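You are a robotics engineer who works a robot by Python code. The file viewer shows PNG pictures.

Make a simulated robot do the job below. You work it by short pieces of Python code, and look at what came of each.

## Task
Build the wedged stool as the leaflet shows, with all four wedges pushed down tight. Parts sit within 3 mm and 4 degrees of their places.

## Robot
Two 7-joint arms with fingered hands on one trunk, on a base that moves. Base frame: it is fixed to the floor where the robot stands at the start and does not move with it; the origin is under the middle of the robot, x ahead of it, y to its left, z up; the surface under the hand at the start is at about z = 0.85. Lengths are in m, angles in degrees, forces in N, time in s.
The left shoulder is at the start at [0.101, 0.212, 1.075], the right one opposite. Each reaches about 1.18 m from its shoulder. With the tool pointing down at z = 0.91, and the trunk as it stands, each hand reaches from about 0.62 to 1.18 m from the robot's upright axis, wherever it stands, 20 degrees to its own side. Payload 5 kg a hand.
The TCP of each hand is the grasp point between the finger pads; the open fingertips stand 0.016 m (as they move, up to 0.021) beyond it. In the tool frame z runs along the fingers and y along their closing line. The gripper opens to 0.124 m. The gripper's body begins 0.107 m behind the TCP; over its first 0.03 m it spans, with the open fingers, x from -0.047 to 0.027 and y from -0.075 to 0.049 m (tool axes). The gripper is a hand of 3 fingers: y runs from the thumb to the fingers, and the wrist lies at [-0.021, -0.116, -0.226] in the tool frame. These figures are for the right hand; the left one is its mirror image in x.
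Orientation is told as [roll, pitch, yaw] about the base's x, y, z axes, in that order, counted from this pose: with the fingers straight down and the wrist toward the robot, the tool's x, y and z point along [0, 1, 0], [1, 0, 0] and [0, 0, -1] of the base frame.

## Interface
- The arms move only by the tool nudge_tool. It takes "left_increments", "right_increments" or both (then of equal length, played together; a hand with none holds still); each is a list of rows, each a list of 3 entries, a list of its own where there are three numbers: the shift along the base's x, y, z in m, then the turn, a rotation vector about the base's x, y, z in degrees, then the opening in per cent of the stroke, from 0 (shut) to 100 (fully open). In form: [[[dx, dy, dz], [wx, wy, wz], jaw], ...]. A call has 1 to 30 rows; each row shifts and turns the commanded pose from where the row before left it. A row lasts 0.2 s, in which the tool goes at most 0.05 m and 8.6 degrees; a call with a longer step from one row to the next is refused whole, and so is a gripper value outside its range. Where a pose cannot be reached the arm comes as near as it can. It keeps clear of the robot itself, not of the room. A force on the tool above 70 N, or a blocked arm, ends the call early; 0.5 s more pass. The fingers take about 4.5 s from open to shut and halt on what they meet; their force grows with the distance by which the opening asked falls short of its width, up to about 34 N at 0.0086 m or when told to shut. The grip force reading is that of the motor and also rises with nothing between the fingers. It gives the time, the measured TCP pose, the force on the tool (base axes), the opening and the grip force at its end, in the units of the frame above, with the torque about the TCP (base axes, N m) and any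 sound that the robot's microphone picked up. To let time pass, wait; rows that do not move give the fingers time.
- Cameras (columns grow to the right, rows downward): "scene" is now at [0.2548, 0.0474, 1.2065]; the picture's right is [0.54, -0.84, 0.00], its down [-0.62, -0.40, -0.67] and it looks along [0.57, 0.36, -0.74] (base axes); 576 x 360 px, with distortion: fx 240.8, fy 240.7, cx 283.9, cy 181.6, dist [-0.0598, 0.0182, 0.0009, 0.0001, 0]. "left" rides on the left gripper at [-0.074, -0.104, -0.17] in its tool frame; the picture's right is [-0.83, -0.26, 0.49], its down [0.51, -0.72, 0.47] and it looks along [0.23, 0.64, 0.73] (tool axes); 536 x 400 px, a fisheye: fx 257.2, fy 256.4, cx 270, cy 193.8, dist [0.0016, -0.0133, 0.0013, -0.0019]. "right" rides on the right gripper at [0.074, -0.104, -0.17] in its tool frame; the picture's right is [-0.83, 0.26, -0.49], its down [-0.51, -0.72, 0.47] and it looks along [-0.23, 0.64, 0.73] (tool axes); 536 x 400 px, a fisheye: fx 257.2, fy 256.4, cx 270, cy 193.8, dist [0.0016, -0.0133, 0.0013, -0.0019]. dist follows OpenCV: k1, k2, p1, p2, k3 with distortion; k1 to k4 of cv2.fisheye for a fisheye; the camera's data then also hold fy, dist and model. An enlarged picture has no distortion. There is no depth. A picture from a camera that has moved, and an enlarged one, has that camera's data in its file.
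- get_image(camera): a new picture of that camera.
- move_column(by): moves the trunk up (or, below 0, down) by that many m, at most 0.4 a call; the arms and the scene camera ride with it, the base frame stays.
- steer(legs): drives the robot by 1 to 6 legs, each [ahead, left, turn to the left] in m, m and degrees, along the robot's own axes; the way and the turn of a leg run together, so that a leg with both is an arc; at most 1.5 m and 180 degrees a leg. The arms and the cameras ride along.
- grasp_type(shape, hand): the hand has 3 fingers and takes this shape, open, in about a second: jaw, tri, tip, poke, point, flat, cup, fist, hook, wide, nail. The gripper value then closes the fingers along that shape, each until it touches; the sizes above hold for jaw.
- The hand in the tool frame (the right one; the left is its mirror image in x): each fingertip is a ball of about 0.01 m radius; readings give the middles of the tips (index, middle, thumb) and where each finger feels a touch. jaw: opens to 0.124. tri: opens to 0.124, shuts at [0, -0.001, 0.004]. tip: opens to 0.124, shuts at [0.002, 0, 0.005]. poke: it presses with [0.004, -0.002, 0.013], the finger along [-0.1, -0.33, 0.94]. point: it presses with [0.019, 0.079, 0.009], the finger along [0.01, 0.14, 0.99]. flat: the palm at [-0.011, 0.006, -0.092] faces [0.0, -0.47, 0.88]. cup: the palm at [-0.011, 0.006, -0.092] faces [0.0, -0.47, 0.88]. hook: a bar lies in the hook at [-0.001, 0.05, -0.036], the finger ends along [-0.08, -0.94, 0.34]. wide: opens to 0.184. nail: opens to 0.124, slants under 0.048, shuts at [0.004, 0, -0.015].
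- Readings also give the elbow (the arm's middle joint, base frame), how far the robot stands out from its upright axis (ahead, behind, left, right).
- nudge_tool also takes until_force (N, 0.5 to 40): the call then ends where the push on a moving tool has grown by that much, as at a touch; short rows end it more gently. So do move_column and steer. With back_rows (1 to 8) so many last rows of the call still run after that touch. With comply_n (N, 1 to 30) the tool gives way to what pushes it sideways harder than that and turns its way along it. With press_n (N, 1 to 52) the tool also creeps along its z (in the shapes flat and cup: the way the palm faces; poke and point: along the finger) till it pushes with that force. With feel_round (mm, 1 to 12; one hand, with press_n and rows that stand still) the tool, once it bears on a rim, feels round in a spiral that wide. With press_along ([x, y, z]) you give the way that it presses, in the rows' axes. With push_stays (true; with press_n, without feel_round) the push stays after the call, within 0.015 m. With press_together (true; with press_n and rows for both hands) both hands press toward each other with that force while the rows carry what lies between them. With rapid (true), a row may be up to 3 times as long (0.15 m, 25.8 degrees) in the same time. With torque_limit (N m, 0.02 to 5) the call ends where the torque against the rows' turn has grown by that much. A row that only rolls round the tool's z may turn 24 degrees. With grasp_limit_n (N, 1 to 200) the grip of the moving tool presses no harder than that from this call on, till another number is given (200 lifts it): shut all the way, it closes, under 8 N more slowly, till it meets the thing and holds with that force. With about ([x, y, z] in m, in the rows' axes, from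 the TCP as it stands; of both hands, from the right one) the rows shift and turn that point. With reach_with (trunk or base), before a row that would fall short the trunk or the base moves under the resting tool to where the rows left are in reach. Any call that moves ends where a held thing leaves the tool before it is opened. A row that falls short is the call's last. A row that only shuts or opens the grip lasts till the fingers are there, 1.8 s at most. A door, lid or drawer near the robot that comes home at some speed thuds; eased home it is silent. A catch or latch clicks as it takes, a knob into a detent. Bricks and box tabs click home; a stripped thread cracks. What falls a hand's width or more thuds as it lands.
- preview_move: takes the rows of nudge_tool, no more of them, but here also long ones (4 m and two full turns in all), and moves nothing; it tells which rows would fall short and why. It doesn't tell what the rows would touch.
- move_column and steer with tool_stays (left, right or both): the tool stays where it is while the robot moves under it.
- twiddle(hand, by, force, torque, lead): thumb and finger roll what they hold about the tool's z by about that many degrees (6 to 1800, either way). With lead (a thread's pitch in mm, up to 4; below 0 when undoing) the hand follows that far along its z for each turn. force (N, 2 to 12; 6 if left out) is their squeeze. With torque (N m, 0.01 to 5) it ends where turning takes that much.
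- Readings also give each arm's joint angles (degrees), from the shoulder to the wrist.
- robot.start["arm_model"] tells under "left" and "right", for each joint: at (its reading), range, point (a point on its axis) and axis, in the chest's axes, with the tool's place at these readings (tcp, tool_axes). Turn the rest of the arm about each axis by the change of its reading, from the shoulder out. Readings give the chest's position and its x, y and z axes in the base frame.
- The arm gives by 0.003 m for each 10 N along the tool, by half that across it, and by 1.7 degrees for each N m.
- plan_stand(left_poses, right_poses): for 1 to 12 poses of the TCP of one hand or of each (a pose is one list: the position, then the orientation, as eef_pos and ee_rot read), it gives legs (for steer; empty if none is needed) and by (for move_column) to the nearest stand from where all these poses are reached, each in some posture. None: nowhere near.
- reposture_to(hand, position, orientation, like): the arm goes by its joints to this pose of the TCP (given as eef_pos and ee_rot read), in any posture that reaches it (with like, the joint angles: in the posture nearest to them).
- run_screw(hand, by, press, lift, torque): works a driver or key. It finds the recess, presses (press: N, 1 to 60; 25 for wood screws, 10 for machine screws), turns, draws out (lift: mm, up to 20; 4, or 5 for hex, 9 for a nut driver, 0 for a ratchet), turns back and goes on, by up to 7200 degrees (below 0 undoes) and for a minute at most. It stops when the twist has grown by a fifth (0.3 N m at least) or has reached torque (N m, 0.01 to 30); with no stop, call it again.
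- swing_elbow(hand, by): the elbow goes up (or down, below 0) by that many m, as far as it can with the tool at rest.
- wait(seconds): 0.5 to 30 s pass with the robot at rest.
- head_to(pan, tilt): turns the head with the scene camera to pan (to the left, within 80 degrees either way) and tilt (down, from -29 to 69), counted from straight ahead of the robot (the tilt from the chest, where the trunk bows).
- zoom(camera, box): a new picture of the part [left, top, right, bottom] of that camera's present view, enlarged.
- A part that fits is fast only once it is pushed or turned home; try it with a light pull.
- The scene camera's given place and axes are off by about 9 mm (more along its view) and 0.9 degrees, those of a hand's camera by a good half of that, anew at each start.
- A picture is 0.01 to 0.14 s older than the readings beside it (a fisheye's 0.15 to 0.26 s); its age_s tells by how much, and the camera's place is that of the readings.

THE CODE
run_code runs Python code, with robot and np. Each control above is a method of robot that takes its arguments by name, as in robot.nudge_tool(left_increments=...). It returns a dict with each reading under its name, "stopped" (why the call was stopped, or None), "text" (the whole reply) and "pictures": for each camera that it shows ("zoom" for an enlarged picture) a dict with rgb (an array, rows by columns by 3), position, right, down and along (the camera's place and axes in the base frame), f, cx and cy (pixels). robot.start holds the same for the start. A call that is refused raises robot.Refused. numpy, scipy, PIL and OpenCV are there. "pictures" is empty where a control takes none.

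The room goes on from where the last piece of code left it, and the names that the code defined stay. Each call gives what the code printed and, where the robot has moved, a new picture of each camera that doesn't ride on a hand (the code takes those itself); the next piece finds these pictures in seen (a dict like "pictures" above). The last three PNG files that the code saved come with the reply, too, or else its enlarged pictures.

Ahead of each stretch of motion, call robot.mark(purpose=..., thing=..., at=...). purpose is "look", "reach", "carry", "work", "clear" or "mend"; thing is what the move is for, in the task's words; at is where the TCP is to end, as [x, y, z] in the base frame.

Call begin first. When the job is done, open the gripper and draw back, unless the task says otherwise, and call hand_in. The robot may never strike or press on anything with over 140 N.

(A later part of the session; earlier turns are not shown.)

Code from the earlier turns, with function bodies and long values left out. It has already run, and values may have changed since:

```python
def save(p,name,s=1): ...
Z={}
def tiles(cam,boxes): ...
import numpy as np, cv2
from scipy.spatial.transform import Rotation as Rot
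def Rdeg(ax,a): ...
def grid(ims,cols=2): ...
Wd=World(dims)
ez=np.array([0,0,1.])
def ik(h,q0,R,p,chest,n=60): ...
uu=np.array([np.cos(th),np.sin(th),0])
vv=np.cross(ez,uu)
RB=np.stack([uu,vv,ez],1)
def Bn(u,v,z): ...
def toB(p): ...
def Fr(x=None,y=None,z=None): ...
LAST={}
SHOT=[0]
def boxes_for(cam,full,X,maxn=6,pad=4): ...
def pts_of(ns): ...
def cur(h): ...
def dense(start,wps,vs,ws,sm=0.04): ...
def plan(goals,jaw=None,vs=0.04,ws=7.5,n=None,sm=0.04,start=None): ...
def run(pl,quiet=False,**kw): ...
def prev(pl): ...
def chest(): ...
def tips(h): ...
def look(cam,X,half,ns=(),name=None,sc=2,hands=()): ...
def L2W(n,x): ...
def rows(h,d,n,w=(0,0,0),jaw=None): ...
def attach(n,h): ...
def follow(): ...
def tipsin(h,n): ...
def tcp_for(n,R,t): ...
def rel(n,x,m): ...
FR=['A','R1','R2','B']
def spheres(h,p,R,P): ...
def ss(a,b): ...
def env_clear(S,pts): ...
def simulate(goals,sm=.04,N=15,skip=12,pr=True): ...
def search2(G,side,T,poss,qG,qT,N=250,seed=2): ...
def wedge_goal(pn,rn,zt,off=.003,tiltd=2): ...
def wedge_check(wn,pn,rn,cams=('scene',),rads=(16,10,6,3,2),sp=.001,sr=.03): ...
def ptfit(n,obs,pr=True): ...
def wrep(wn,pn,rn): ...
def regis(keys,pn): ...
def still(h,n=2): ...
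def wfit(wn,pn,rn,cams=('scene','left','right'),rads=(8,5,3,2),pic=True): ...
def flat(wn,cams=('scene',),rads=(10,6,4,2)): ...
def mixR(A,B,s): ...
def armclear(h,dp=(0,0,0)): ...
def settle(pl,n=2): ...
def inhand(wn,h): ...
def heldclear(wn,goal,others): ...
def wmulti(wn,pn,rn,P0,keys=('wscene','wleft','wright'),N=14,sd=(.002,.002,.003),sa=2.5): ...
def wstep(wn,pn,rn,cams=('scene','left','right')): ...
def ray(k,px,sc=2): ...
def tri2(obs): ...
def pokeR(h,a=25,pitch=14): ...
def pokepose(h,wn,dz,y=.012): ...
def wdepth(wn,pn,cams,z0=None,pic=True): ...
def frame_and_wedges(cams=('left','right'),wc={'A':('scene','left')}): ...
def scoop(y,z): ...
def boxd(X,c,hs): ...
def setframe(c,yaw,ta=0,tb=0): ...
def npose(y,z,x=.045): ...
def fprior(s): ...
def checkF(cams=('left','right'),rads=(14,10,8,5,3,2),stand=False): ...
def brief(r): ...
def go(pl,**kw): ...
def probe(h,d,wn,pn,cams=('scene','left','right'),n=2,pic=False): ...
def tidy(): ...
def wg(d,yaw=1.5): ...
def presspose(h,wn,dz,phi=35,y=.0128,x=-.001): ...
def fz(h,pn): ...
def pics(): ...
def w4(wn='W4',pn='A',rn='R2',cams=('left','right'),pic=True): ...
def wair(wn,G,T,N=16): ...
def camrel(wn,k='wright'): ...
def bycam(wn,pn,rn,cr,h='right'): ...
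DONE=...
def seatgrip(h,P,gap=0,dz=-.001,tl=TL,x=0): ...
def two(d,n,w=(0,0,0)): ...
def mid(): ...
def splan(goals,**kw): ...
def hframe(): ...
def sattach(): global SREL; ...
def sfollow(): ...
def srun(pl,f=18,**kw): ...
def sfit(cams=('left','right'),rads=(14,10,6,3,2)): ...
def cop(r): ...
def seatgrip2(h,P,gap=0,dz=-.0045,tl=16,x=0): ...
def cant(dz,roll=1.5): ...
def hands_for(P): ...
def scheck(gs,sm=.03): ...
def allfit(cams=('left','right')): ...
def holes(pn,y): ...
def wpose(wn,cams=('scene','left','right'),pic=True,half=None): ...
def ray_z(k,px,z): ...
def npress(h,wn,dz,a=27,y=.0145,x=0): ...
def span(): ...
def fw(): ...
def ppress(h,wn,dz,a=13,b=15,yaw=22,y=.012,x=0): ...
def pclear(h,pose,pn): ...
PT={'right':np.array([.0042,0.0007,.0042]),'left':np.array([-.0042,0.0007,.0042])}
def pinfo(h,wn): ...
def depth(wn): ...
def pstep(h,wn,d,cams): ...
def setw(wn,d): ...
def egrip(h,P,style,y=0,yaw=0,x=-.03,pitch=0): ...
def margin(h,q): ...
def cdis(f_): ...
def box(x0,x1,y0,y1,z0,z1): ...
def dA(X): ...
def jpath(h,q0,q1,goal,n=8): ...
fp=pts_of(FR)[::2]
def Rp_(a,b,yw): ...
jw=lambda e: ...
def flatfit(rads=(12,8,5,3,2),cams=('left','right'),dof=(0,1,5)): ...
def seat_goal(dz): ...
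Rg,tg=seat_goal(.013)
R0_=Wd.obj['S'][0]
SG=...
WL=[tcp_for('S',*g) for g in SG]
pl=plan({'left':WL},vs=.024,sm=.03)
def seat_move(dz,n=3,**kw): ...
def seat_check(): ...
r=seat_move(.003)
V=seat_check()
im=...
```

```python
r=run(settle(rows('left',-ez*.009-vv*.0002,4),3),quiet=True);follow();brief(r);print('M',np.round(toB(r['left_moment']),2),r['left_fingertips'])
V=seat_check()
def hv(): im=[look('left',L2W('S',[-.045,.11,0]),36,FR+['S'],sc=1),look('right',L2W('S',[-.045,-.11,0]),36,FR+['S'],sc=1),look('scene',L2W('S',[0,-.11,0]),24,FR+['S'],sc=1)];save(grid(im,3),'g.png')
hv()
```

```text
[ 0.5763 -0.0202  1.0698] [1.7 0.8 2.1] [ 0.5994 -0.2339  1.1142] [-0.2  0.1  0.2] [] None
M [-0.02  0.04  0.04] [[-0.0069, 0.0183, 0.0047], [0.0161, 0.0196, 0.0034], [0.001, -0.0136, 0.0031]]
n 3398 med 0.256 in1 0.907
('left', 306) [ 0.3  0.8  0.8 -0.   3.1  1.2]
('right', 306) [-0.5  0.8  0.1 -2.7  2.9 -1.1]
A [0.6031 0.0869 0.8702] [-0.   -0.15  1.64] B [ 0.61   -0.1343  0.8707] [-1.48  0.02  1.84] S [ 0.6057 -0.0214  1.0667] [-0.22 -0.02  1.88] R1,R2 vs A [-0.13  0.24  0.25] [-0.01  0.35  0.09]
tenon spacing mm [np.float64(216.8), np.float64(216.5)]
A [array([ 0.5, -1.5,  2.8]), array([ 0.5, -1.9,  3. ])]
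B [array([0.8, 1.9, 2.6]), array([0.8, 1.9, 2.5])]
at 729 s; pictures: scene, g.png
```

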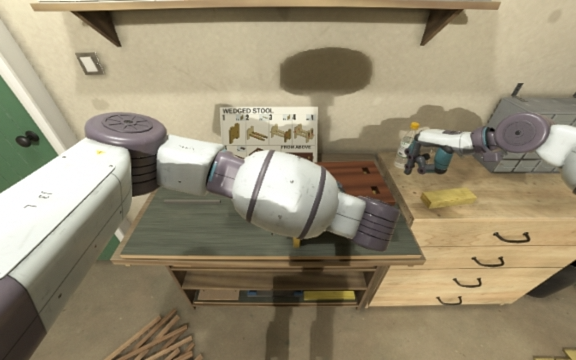

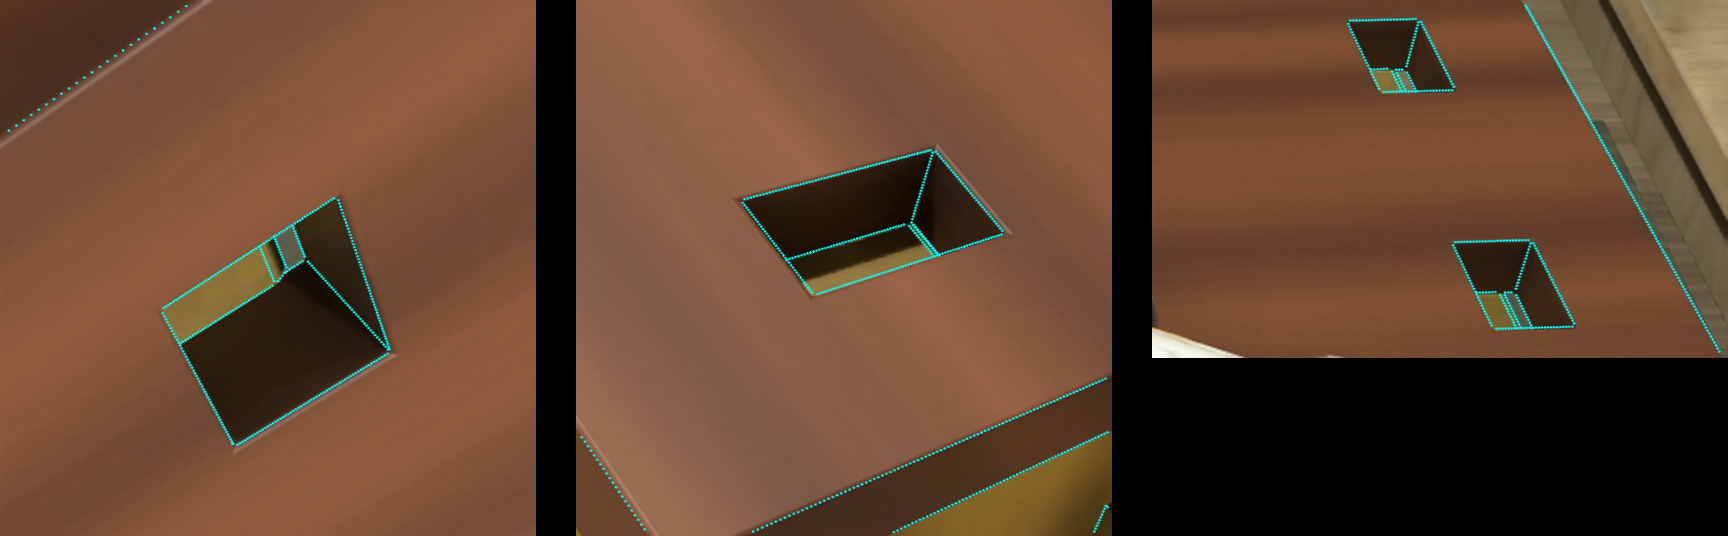

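```python
robot.mark(purpose='work',thing='seat',at=(cur('left')[0]-ez*.018).tolist())
tot=.003
for i in range(2):
    r=go(settle(rows('left',-ez*.005,2),2),quiet=True);tot+=.005;brief(r);print('M',np.round(toB(r['left_moment']),2),r['left_fingertips'])
    if r['left_mean force'][2]>20: break
z0=Wd.obj['S'];follow()
if LAST['left_mean force'][2]>15: Wd.obj['S']=z0
V=seat_check();hv()
```

```text
[ 0.5766 -0.0204  1.0667] [ 0.5  2.6 11.3] [ 0.5997 -0.2329  1.1152] [-0. -0. -0.] [] None
M [-0.07 -0.2   0.01] [[-0.0075, 0.0161, 0.0035], [0.0164, 0.0165, 0.0036], [0.0018, -0.0166, 0.0035]]
[ 0.5757 -0.0201  1.0646] [ 0.1  3.3 19.6] [ 0.5991 -0.2344  1.1157] [ 0.   0.1 -0. ] [] None
M [ 0.02 -0.16 -0.02] [[-0.0069, 0.014, 0.0028], [0.0152, 0.015, 0.0029], [0.0007, -0.0183, 0.0043]]
n 3453 med 0.222 in1 0.91
('left', 307) [ 0.3  0.4  1.  -1.5  2.6  1. ]
('right', 307) [ 0.7 -0.5 -0.4  0.1  1.2 -3. ]
A [0.6033 0.0873 0.8702] [-0.06 -0.17  1.91] B [ 0.6105 -0.134   0.8707] [-1.45 -0.06  1.91] S [ 0.6057 -0.0212  1.0668] [-0.2  -0.09  1.93] R1,R2 vs A [-0.06  0.31  0.03] [ 0.01  0.32 -0.14]
tenon spacing mm [np.float64(217.0), np.float64(217.0)]
A [array([ 0.7, -1.3,  2.7]), array([ 0.7, -1.3,  2.8])]
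B [array([0.9, 2. , 2.5]), array([0.9, 1.9, 2.4])]
at 731 s; pictures: scene, g.png
```

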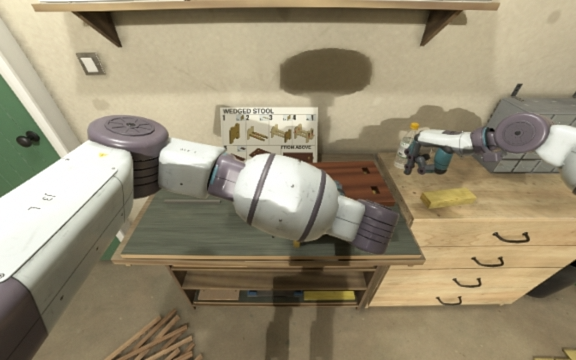

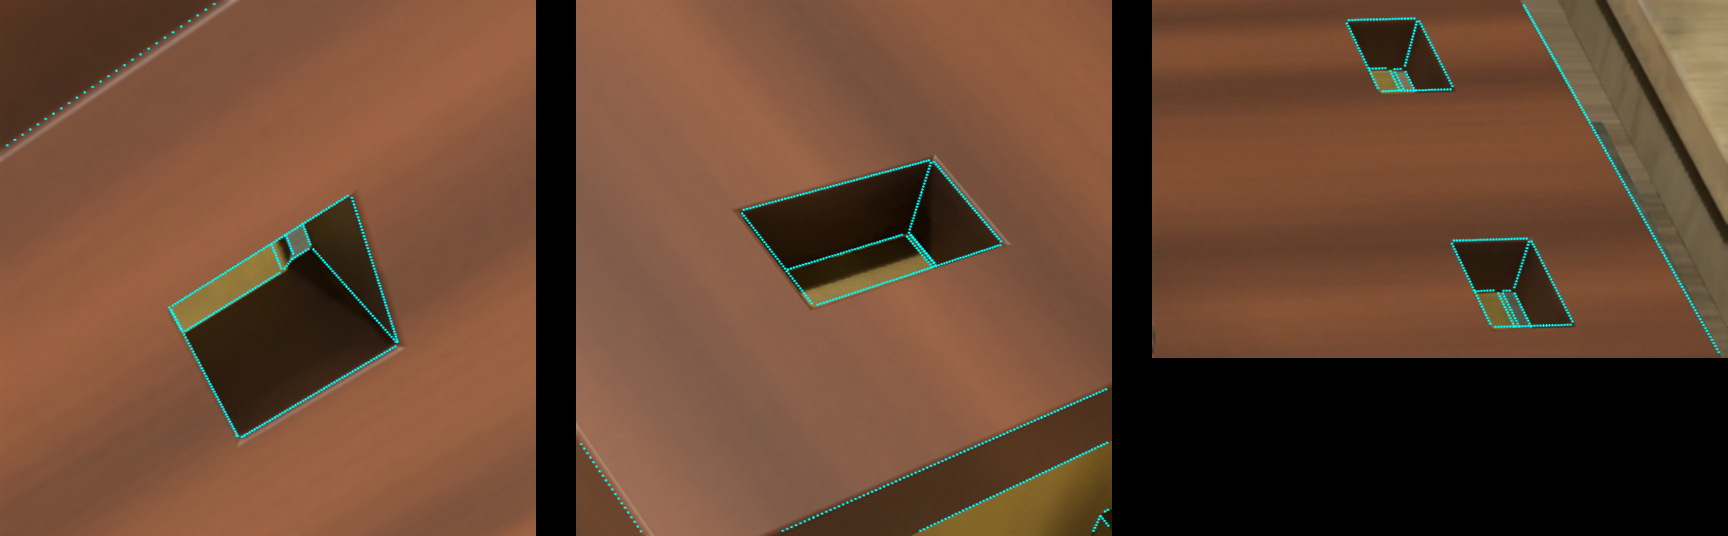

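```python
PT['right']=np.array(LAST['right_fingertips'][0])
POKE=[(PT['right'],.0097),([.0065,.009,-.018],.013),([.009,.022,-.045],.014),([.016,.036,-.09],.016),([.008,-.005,-.05],.01),([.014,-.03,-.038],.015),([.008,-.052,-.062],.018),([.003,-.045,-.1],.022),([-.014,.035,-.04],.015),([-.013,.005,-.033],.014),([-.021,.04,-.088],.016),([-.008,.01,-.11],.032),([-.012,-.03,-.13],.035),([-.021,-.07,-.165],.04),([-.021,-.116,-.226],.069),([.078,-.11,-.178],.025)]
BX={n:[(c.min(0),c.max(0)) for c in Wd.model(n)[1]] for n in FR+DONE+['S']}
def dall(X_):
    return min(np.linalg.norm(np.maximum(np.maximum(lo-q,q-hi),0)) for n in BX for q in [(X_-Wd.obj[n][1])@Wd.obj[n][0]] for lo,hi in BX[n])
qL,eL,PL_=ik('left',LAST['left_joint angles'],cur('left')[1],cur('left')[0],chest(),8);SL=spheres('left',*cur('left'),PL_)
def pk_clear(p,R,q0=None):
    C=[(p+R@np.array(c),rad) for c,rad in POKE];q,e,P_=ik('right',LAST['right_joint angles'] if q0 is None else q0,R,p,chest(),14);S_=spheres('right',p,R,P_)
    return [round(float(x),3) for x in (min(dall(c)-rad for c,rad in C[1:]),min(c[2]-rad-.87 for c,rad in C[1:]),ss(SL,S_).min(),env_clear(S_,fp)[1][12:].min(),e)],np.round(q).astype(int).tolist()
print({k:round(v,4) for k,v in Wd.d.items() if k.startswith('p_')})
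for x_,z_ in ((.06,.018),(-.012,.04)):
  for a_ in (45,55):
    for b_ in (5,18):
      for yw in (0,-15,-30):
        R=Rdeg(ez,yw+2)@Rp_(a_,b_,0);p=L2W('B',[x_,.009+.006,z_])-R@PT['right'];print(x_,a_,b_,yw,*pk_clear(p,R))
```

```text
{'p_W': 0.17, 'p_H': 0.17, 'p_T': 0.0178, 'p_nw': np.float64(0.0801), 'p_nh': np.float64(0.03), 'p_hx': 0.045, 'p_hz': np.float64(0.079), 'p_hw': 0.0292, 'p_hh': 0.0193, 'p_tx': 0.045, 'p_tw': 0.0302, 'p_tt': 0.018, 'p_th': 0.0199, 'p_c': 0.0025}
0.06 45 5 0 [-0.006, 0.019, 0.142, 0.059, 0.0] [60, 69, -81, 101, 106, -7, 17]
0.06 45 5 -15 [-0.003, 0.019, 0.109, 0.059, 0.0] [34, 67, -52, 108, 24, -19, 98]
0.06 45 5 -30 [-0.001, 0.019, 0.075, 0.059, 0.0] [29, 64, -49, 114, 1, -36, 123]
0.06 45 18 0 [-0.003, 0.019, 0.131, 0.056, 0.0] [19, 60, -34, 106, 43, -12, 63]
0.06 45 18 -15 [-0.002, 0.019, 0.096, 0.056, 0.0] [13, 56, -29, 112, -1, -26, 106]
0.06 45 18 -30 [0.004, 0.019, 0.063, 0.057, 0.0] [17, 56, -38, 117, -17, -46, 127]
0.06 55 5 0 [-0.004, 0.012, 0.158, 0.043, 0.0] [40, 66, -58, 96, 140, -14, -17]
0.06 55 5 -15 [-0.0, 0.012, 0.14, 0.043, 0.0] [18, 59, -32, 105, 53, -13, 65]
0.06 55 5 -30 [0.003, 0.012, 0.106, 0.043, 0.0] [11, 54, -26, 112, 6, -25, 112]
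0.06 55 18 0 [-0.0, 0.012, 0.155, 0.038, 0.0] [33, 66, -56, 102, 85, 5, 36]
0.06 55 18 -15 [0.003, 0.012, 0.123, 0.039, 0.0] [5, 45, -14, 109, 20, -18, 82]
0.06 55 18 -30 [0.007, 0.012, 0.089, 0.041, 0.0] [3, 41, -16, 114, -14, -33, 114]
-0.012 45 5 0 [-0.011, 0.041, 0.146, 0.081, 0.0] [64, 64, -79, 93, 109, -13, 15]
-0.012 45 5 -15 [-0.018, 0.041, 0.108, 0.081, 0.0] [48, 63, -61, 101, 36, -19, 88]
-0.012 45 5 -30 [-0.018, 0.041, 0.071, 0.081, 0.0] [39, 60, -51, 107, 12, -36, 114]
-0.012 45 18 0 [-0.018, 0.041, 0.12, 0.078, 0.0] [37, 60, -48, 99, 49, -11, 62]
-0.012 45 18 -15 [-0.014, 0.041, 0.077, 0.078, 0.0] [26, 54, -36, 106, 8, -27, 100]
-0.012 45 18 -30 [-0.018, 0.041, 0.035, 0.078, 0.0] [26, 51, -38, 110, -9, -45, 119]
-0.012 55 5 0 [-0.007, 0.034, 0.154, 0.065, 0.0] [51, 61, -64, 88, 135, -18, -10]
-0.012 55 5 -15 [-0.018, 0.034, 0.136, 0.065, 0.0] [37, 60, -49, 98, 56, -12, 70]
-0.012 55 5 -30 [-0.015, 0.034, 0.095, 0.065, 0.0] [24, 53, -33, 105, 13, -27, 107]
-0.012 55 18 0 [-0.014, 0.034, 0.147, 0.059, 0.0] [39, 61, -54, 95, 116, -3, 4]
-0.012 55 18 -15 [-0.011, 0.034, 0.103, 0.06, 0.0] [17, 46, -22, 103, 23, -20, 84]
-0.012 55 18 -30 [-0.016, 0.034, 0.059, 0.06, 0.0] [14, 40, -20, 108, -8, -34, 110]
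at 731 s; pictures: none, as the robot has not moved
```

```python
Rf=Rdeg(ez,-18)@Rp_(50,8,0);pf=L2W('B',[.069,.009+.0097+.005,.017])-Rf@PT['right'];pr_,Rr=cur('right')
print(pk_clear(pf+vv*.01,Rf))
WR=[(Bn(.57,-.245,1.03),mixR(Rr,Rf,.5)),(pf-vv*.04+ez*.03-uu*.008,mixR(Rr,Rf,.92)),(pf,Rf)]
c_,X_,sl_=dense(cur('right'),WR,.035,7,.04);q=LAST['right_joint angles']
for s in np.linspace(0,1,14):
    o,q=pk_clear(X_[int(s*400)],sl_(s).as_matrix(),q);print(o,q)
pl=plan({'right':WR},vs=.035,ws=7);prev(pl)
```

```text
([0.005, 0.015, 0.109, 0.05, 0.0], [16, 61, -33, 111, 11, -22, 106])
[0.07, 0.253, 0.181, 0.321, 0.0] [82, 75, -74, 104, 100, -37, -12]
[0.063, 0.239, 0.176, 0.305, 0.0] [80, 76, -75, 105, 99, -33, -7]
[0.058, 0.225, 0.171, 0.289, 0.0] [78, 77, -76, 105, 99, -30, -3]
[0.056, 0.211, 0.168, 0.272, 0.0] [76, 78, -76, 106, 98, -26, 3]
[0.056, 0.197, 0.165, 0.255, 0.0] [74, 79, -77, 107, 96, -22, 8]
[0.059, 0.183, 0.163, 0.238, 0.0] [72, 80, -78, 107, 93, -18, 15]
[0.061, 0.167, 0.16, 0.218, 0.0] [71, 80, -79, 108, 86, -14, 25]
[0.059, 0.146, 0.152, 0.194, 0.0] [67, 80, -79, 109, 71, -10, 45]
[0.06, 0.122, 0.144, 0.168, 0.0] [56, 79, -70, 110, 48, -10, 70]
[0.041, 0.099, 0.138, 0.142, 0.0] [42, 78, -57, 111, 31, -11, 88]
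[0.029, 0.074, 0.135, 0.115, 0.0] [29, 75, -46, 111, 20, -13, 100]
[0.023, 0.051, 0.133, 0.089, 0.0] [21, 71, -38, 111, 14, -15, 106]
[0.016, 0.032, 0.125, 0.069, 0.0] [18, 66, -35, 111, 12, -18, 107]
[0.01, 0.015, 0.118, 0.05, 0.0] [16, 62, -34, 111, 11, -20, 107]
13 rows: every row is in reach
right fingertips at the last pose, as now bent (base frame): [[0.566, -0.039, 0.889], [0.546, -0.094, 0.914], [0.549, -0.075, 0.927]]
at 731 s; pictures: scene
```

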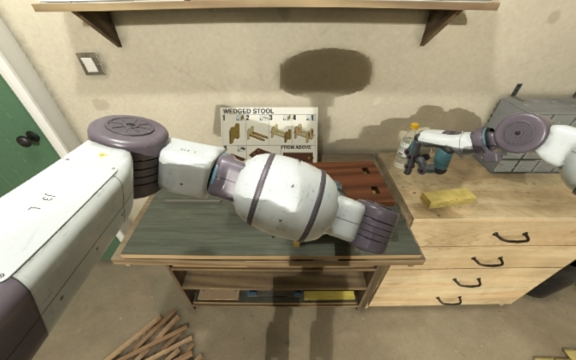

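```python
robot.mark(purpose='mend',thing='panel',at=(pf+vv*.008).tolist())
r=run(settle(pl,1));print(np.round(tipsin('right','B')[0],4))
V=seat_check()
p=robot.get_image(camera='right')['pictures']['right'];save(cv2.resize(p['rgb'],None,fx=1.8,fy=1.8,interpolation=cv2.INTER_CUBIC),'g.png')
```

```text
right uvz [ 0.5402 -0.1634  0.8899] rot [50.3, -5.0, -11.4] F [-0.5  0.8 -0.5] M [0.01 0.02 0.  ] gap 0.0 gf 0.1 q [24.0, 65.6, -44.1, 110.5, 0.4, -19.7, 121.7] elb [ 0.   -0.52  1.15]
   | left_touch: [[-0.0067, 0.008, 0.0028], [0.0155, 0.0081, 0.0032], [0.0002, -0.0098, 0.004]]
   | right joints allow a turn about the tool's z of: [130.0, -360.0]
[0.067  0.0232 0.0193]
n 4222 med 0.284 in1 0.892
('left', 308) [-0.5  0.2  0.9 -0.5  1.8  1.6]
('right', 308) [-0.8 -1.1 -0.1  0.8  0.9 -1.5]
A [0.6031 0.0872 0.8702] [-0.1  -0.15  1.97] B [ 0.6106 -0.1339  0.8708] [-1.24 -0.26  1.93] S [ 0.6056 -0.0214  1.0669] [-0.23 -0.04  1.91] R1,R2 vs A [-0.04  0.36 -0.07] [-0.03  0.35 -0.12]
tenon spacing mm [np.float64(217.6), np.float64(217.7)]
A [array([ 0.6, -1. ,  2.6]), array([ 0.6, -0.9,  2.8])]
B [array([0.4, 1.5, 2.2]), array([0.4, 1.6, 2.6])]
at 735 s; pictures: scene, g.png
```

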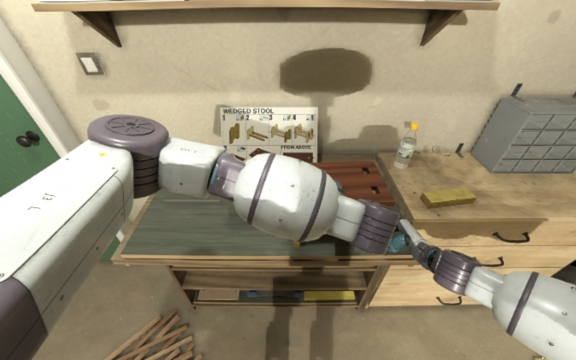

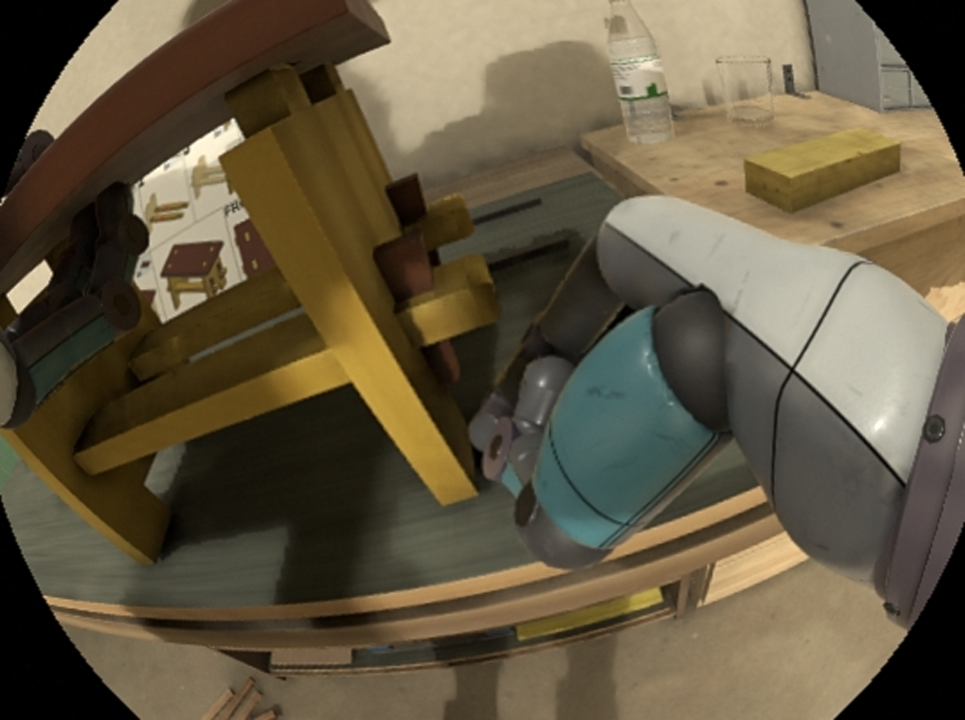

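```python
wpose('W2',('right',),pic=False);wpose('W3',('right',),pic=False,half={'right':24})
tv=0
for d in (.008,.003,.003):
    r=go(settle(rows('right',vv*d,3 if d>.005 else 1),2),quiet=True);tv+=d;brief(r);print(np.round(tipsin('right','B')[0],4),r.get('right_touch'))
    if r['left_mean force'][2]<12 or abs(toB(r['right_mean force'])[1])>12: break
S0_=Wd.obj['S'];p,R=cur('left');Wd.obj['S']=(S0_[0],np.r_[S0_[1][:2],tips('left')[2][2]-.0165])
V=seat_check()
def rv(): p=robot.get_image(camera='right')['pictures']['right'];save(cv2.resize(p['rgb'],None,fx=1.8,fy=1.8,interpolation=cv2.INTER_CUBIC),'g.png')
rv()
```

```text
W2 tip edge vs slot mm [  0.7   0.1 -45.8] head [-0.5  0.2 24.1] ang [-0.09 -0.98 -0.22]
W3 tip edge vs slot mm [ -0.8  -0.3 -48.3] head [ 0.5 -0.3 21.7] ang [ 0.04  1.04 -0.41]
[ 0.5758 -0.0202  1.0649] [-0.5  3.5 17.3] [ 0.5399 -0.1565  0.8888] [ 0.3 -2.3 -0.3] [] None
[0.067  0.0163 0.0187] [[0.0092, 0.0017, 0.0133], None, None]
[ 0.5758 -0.0203  1.0649] [-0.6  5.2 17.4] [ 0.5391 -0.1554  0.8897] [-0.6 -8.1 -0.4] [] None
[0.0678 0.0152 0.0196] [[0.0084, 0.0016, 0.0119], None, None]
[ 0.5758 -0.0203  1.0649] [-0.5  5.5 17.4] [ 0.5391 -0.1553  0.8897] [ -1.8 -12.6   1.1] [] None
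[0.0678 0.0151 0.0196] [[0.0076, 0.0037, 0.0134], None, None]
n 4186 med 0.298 in1 0.887
('left', 311) [0.3 0.  0.8 1.  2.2 1. ]
('right', 311) [-0.1 -0.9  0.5  1.2  0.8 -1.1]
A [0.6031 0.087  0.8702] [-0.1  -0.18  1.86] B [ 0.6102 -0.134   0.8708] [-1.27 -0.21  1.82] S [ 0.6056 -0.0214  1.0668] [-0.32 -0.13  1.83] R1,R2 vs A [-0.04  0.4   0.01] [-0.04  0.51 -0.06]
tenon spacing mm [np.float64(217.5), np.float64(217.5)]
A [array([ 0.4, -1.2,  3. ]), array([ 0.4, -1.2,  3.1])]
B [array([0.4, 1.5, 2.3]), array([0.4, 1.5, 2.4])]
at 738 s; pictures: scene, g.png
```

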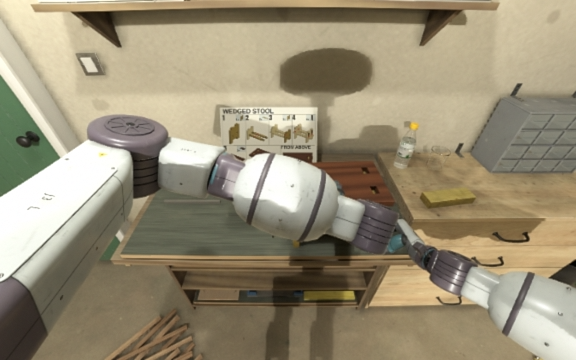

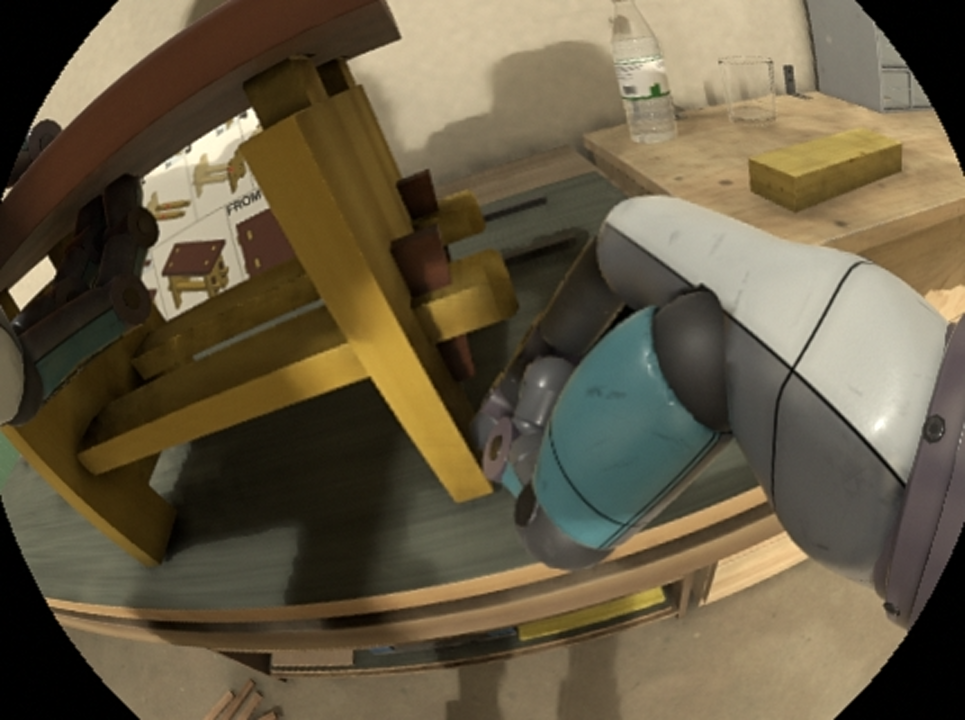

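```python
def gam(im,g=.55): return (255*(im/255.)**g).astype(np.uint8)
im=[gam(look('right',L2W('B',[.045,0,.185]),30,(),sc=1)),gam(look('right',L2W('B',[.045,0,.185]),30,FR+['S'],sc=1)),gam(look('right',L2W('B',[.06,0,.08]),40,FR+DONE,sc=1)),
    gam(look('right',L2W('B',[.06,0,.08]),40,(),sc=1)),gam(look('left',L2W('A',[-.06,0,.17]),40,(),sc=1)),gam(look('right',L2W('B',[.085,0,.0]),30,(),sc=1))]
save(grid(im,3),'g.png');print({k:round(float(v),4) for k,v in Wd.d.items() if k[0] in 'sr'})
```

```text
{'r_L': 0.2014, 'r_W': 0.0419, 'r_T': 0.0174, 'r_w': 0.028, 'r_t': 0.0178, 'r_l': 0.0565, 'r_c': 0.0028, 'r_s0': 0.0154, 'r_s1': 0.0343, 'r_s2': 0.0344, 'r_sw': 0.0109, 's_W': 0.19, 's_L': 0.3, 's_T': 0.017, 's_hx': 0.045, 's_hy': 0.11, 's_hw': 0.0309, 's_hl': 0.0195}
at 738 s; pictures: g.png
```

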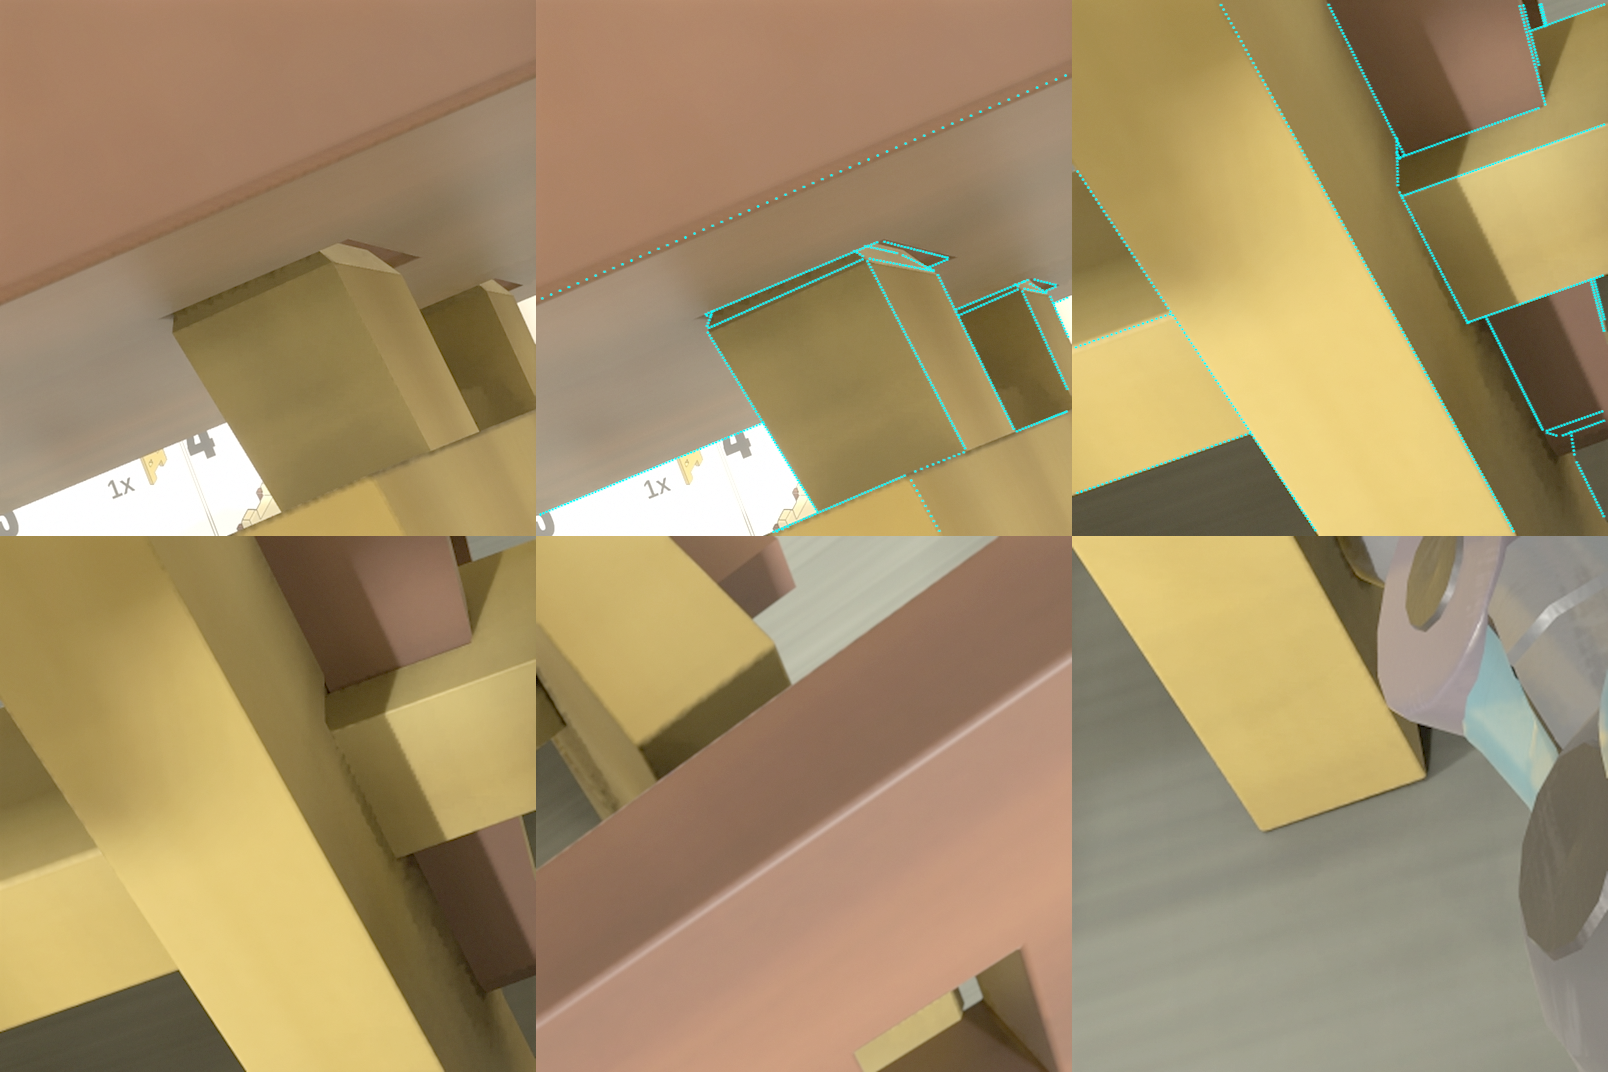

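```python
for i in range(2):
    r=go(settle(rows('left',ez*.004,1),2),quiet=True);tot-=.004;brief(r);print(np.round(tipsin('right','B')[0],4))
    if abs(toB(r['right_mean force'])[1])<9.5: break
S0_=Wd.obj['S'];Wd.obj['S']=(S0_[0],np.r_[S0_[1][:2],tips('left')[2][2]-.0165])
V=seat_check()
def bv(): im=[gam(look('right',L2W('B',[.045,0,.185]),30,(),sc=1)),gam(look('right',L2W('B',[.06,0,.10]),110,(),sc=1),.7),gam(look('left',L2W('A',[-.06,0,.17]),60,(),sc=1))];save(grid(im,3),'g.png')
bv()
```

```text
[ 0.5767 -0.0194  1.0663] [-0.6  4.4  9.2] [ 0.5409 -0.1549  0.8888] [ -1.6 -12.7   0.7] [] None
[0.0662 0.0149 0.0185]
[ 0.577  -0.0198  1.0678] [0.8 4.8 2. ] [ 0.5416 -0.1544  0.8885] [-1.8 -9.8  0.9] [] None
[0.0668 0.0127 0.0195]
n 3640 med 0.29 in1 0.907
('left', 312) [-0.2  1.2  2.1 -1.1  1.   1.2]
('right', 312) [ 1.3 -1.7  0.4  2.1  5.2 -0.9]
A [0.6054 0.0881 0.8702] [ 0.07 -0.16  1.16] B [ 0.6097 -0.1334  0.8709] [-1.27 -0.18  1.1 ] S [ 0.6073 -0.0206  1.0662] [-0.35 -0.06  1.25] R1,R2 vs A [-0.19  0.5  -0.  ] [-0.2   0.52 -0.07]
tenon spacing mm [np.float64(217.3), np.float64(217.4)]
A [array([-0.1, -1.4,  3.5]), array([-0.1, -1.5,  3.7])]
B [array([-0.6,  1.6,  2.9]), array([-0.6,  1.4,  3. ])]
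at 740 s; pictures: scene, g.png
```

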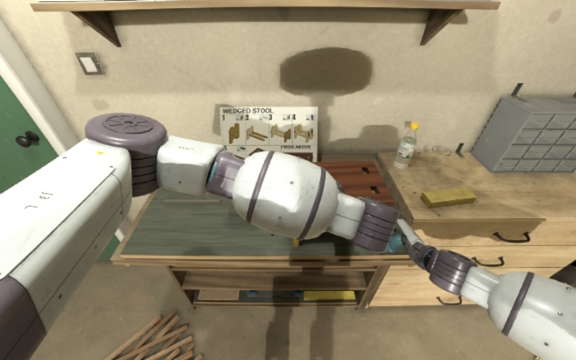

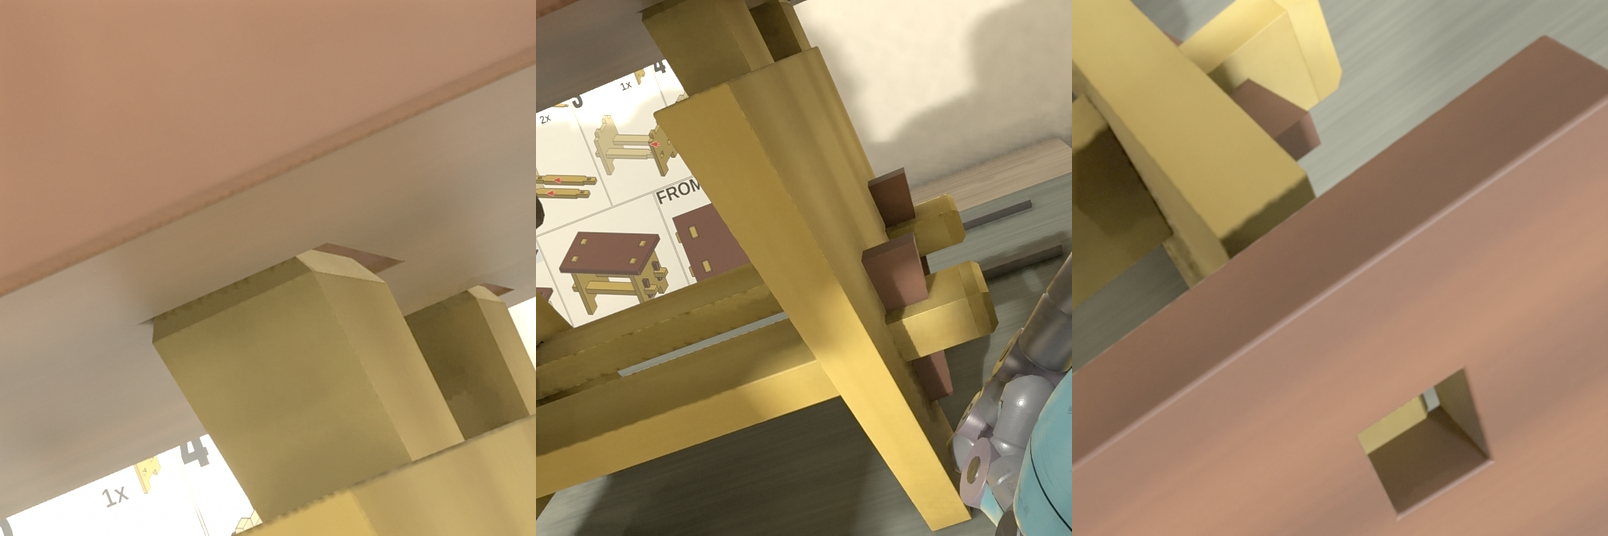

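```python
def both_step(dl,dr,n=2,hold=3):
    r=go(settle({**rows('left',dl,n),**rows('right',dr,n)},hold),quiet=True);brief(r);print('   tips',np.round(tips('left')[2]@RB,4),np.round(tips('right')[0]@RB,4),r['left_gripper_force'],r['right_fingertips'][0]);return r
zt=tips('left')[2][2]
for dl,dr in ((-ez*.011-vv*.001,vv*.003+uu*.002),(-ez*.005-vv*.002,vv*.004+uu*.002),(-vv*.0015,vv*.003+uu*.001)):
    r=both_step(dl,dr);tot-=dl[2];tv+=dr@vv
    if zt-tips('left')[2][2]>.003: break
S0_=Wd.obj['S'];Wd.obj['S']=(S0_[0],np.r_[S0_[1][:2],tips('left')[2][2]-.016])
V=seat_check();bv()
```

```text
[ 0.5764 -0.021   1.0638] [ 2.   7.1 21.5] [ 0.5417 -0.1519  0.8893] [ -3.8 -14.4   2.5] [] None
   tips [ 0.5802 -0.0187  1.0823] [ 0.5457 -0.1475  0.8901] 34.1 [0.0041, 0.002, 0.0039]
[ 0.5748 -0.024   1.0619] [ 0.6  9.  29.3] [ 0.5409 -0.1528  0.8894] [ -6.8 -22.1   2.2] [] None
   tips [ 0.5795 -0.0195  1.083 ] [ 0.545  -0.1485  0.8902] 33.9 [0.0041, 0.002, 0.0039]
[ 0.5773 -0.0238  1.0619] [ 0.6 13.3 26.2] [ 0.5426 -0.1538  0.8888] [ -9. -27.   0.] [] None
   tips [ 0.582  -0.0193  1.083 ] [ 0.5461 -0.1489  0.8905] 34.2 [0.005, 0.0013, 0.0035]
n 3905 med 0.282 in1 0.898
('left', 313) [-0.4  0.9  2.   0.6  1.4 -0.2]
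('right', 313) [ 2.1 -0.9 -0.2  0.7  2.9 -0.2]
A [0.6068 0.0884 0.8702] [-0.05 -0.16  0.9 ] B [ 0.6101 -0.1328  0.8707] [-1.24 -0.19  0.83] S [ 0.6079 -0.0202  1.0666] [-0.45 -0.09  0.94] R1,R2 vs A [-0.06  0.5  -0.06] [-0.05  0.44 -0.07]
tenon spacing mm [np.float64(217.5), np.float64(217.6)]
A [array([ 0.2, -1.1,  3.4]), array([ 0.2, -1.2,  3.5])]
B [array([-0.2,  1.6,  2.2]), array([-0.2,  1.4,  2.3])]
at 743 s; pictures: scene, g.png
```

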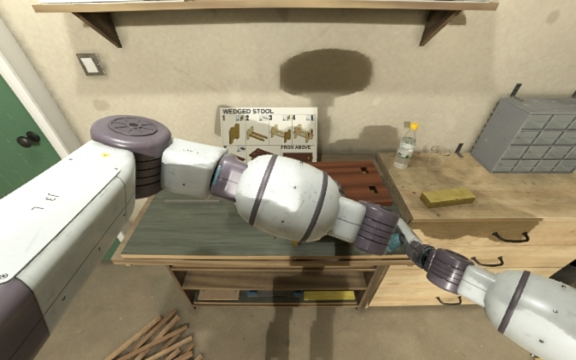

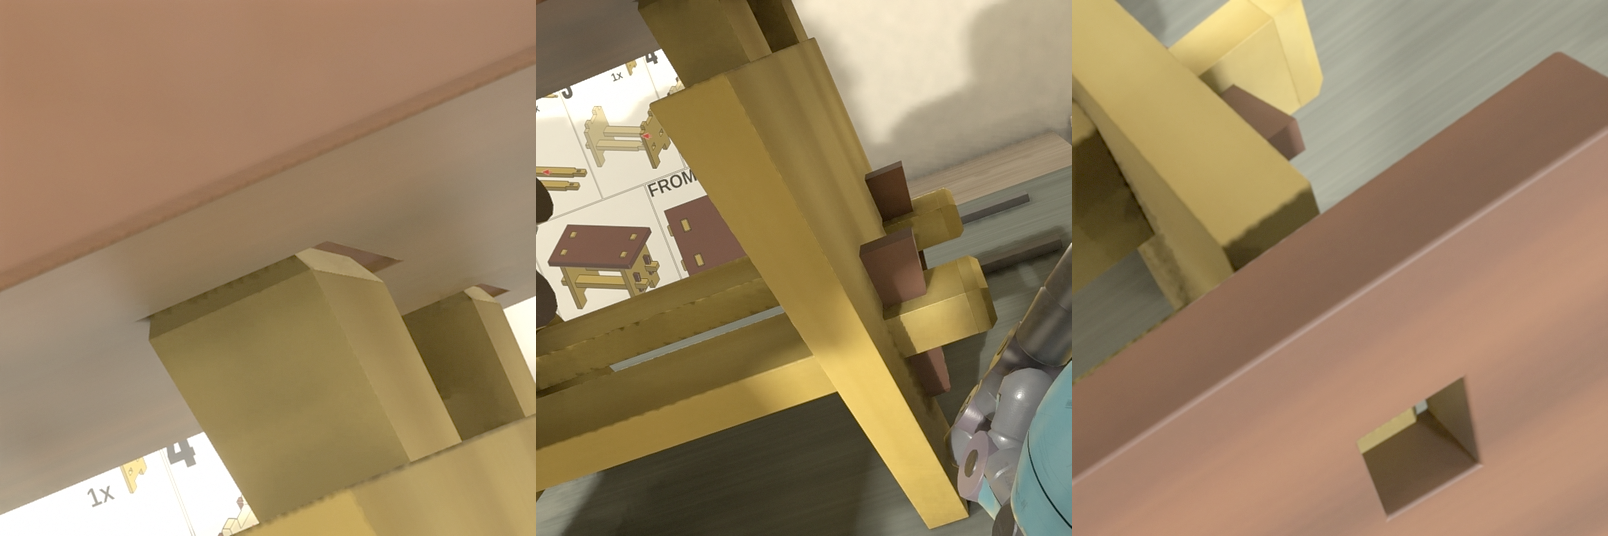

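```python
im=wpose('W2',('right',),pic=False,half={'right':50})+wpose('W3',('right',),pic=False,half={'right':30})
try: im+=wpose('W1',('left',),pic=False)
except Exception as e: print(e);setw('W1',47)
save(grid([gam(i,.7) for i in im],3),'g.png');print(tot,tv)
for n in ('R1','R2'): print(n,np.round(rel(n,[0,-.11,0],'B')*1000,1),np.round(rel(n,[0,.11,0],'A')*1000,1))
```

```text
W2 tip edge vs slot mm [  3.   -0.1 -46.2] head [-1.8  0.1 23.7] ang [-0.17 -3.94 -0.21]
W3 tip edge vs slot mm [ -0.8  -0.1 -48.2] head [ 0.4  0.1 21.8] ang [-0.13  1.05 -0.13]
W1 tip edge vs slot mm [ -0.2  -0.  -46.4] head [ 0.5 -0.2 23.6] ang [ 0.12  0.61 -0.21]
0.021 0.023999999999999997
R1 [45.3  0.1 78.6] [-45.3   0.3  78.7]
R2 [-44.8   0.   78.5] [44.9  0.3 78.6]
at 743 s; pictures: g.png
```

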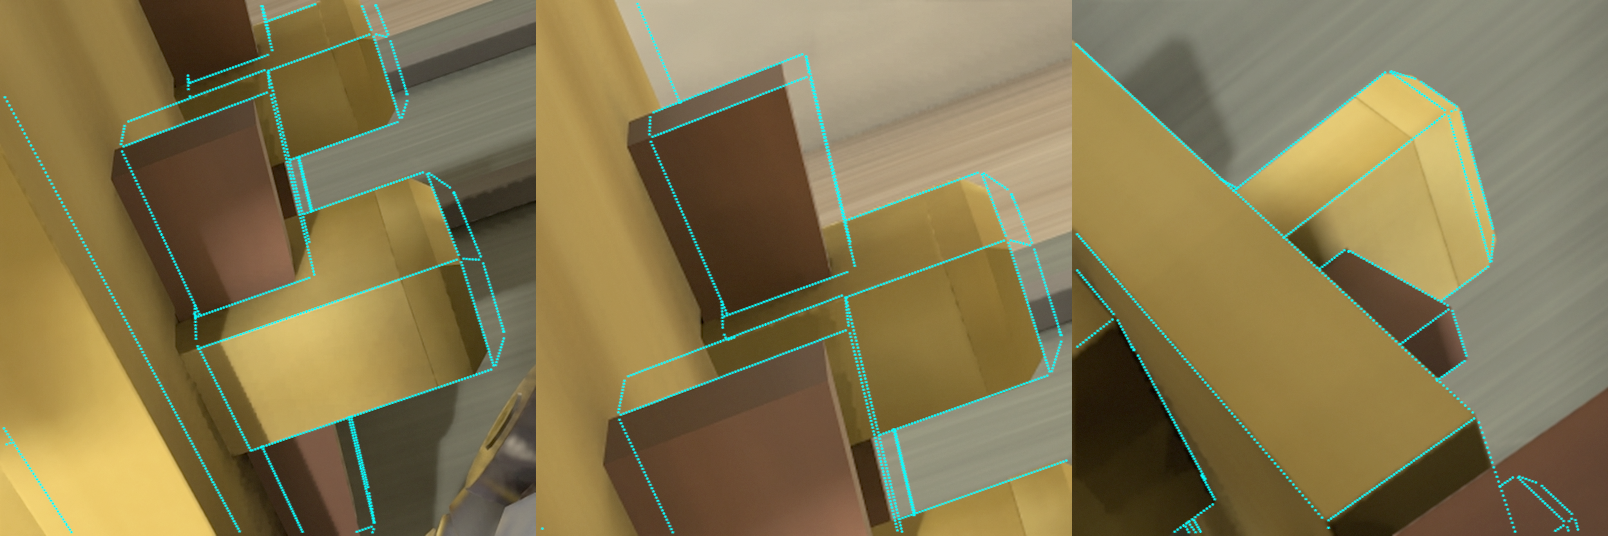

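```python
def regis(keys,pn):
    SHOT[0]+=1
    for k in keys:
        c=Z[k]['cam'];full=robot.get_image(camera=c)['pictures'][c];V=tiles(c,boxes_for(c,full,pts_of([pn]),3))+[Z[k]]
        for p in V: p['shot']=SHOT[0]
        if c!='scene':
            last=max(s for cc,s in Wd.shot if cc==c and s<SHOT[0]);Wd.shot[(c,SHOT[0])]=Wd.shot[(c,last)].copy()
        Wd.fit([(V,FR+['S'])],[('shot',(c,SHOT[0]))],rads=(10,6,3,2) if c!='scene' else (5,3,2),verbose=False)
V=seat_check();setw('W2',48);setw('W3',48)
im=wpose('W2',('right',),pic=False,half={'right':56})+wpose('W3',('right',),pic=False,half={'right':30})
im+=[Wd.draw(look_p,FR+['S'],1) for look_p in [p for p in V if p['cam']=='right'][:7]]
save(grid([gam(i,.7) for i in im],3),'g.png')
```

```text
n 4138 med 0.285 in1 0.882
('left', 317) [-0.1  1.   1.8  0.2  0.4  0.3]
('right', 317) [ 1.7 -1.1 -0.4  0.1  4.5  0.2]
A [0.6069 0.0883 0.8702] [-0.09 -0.12  0.82] B [ 0.6099 -0.1329  0.8709] [-1.27 -0.13  0.76] S [ 0.6076 -0.0202  1.0669] [-0.46 -0.08  0.85] R1,R2 vs A [-0.05  0.52 -0.01] [-0.05  0.48 -0.05]
tenon spacing mm [np.float64(217.5), np.float64(217.6)]
A [array([ 0.5, -1.1,  3.1]), array([ 0.5, -1.1,  3.2])]
B [array([0.2, 1.6, 2. ]), array([0.2, 1.5, 2. ])]
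W2 tip edge vs slot mm [  2.1   0.  -46.1] head [-1.2  0.1 23.8] ang [-0.02 -2.71  0.06]
W3 tip edge vs slot mm [ -0.9  -0.2 -48.3] head [ 0.4 -0.1 21.7] ang [-0.05  1.1  -0.21]
at 743 s; pictures: g.png
```

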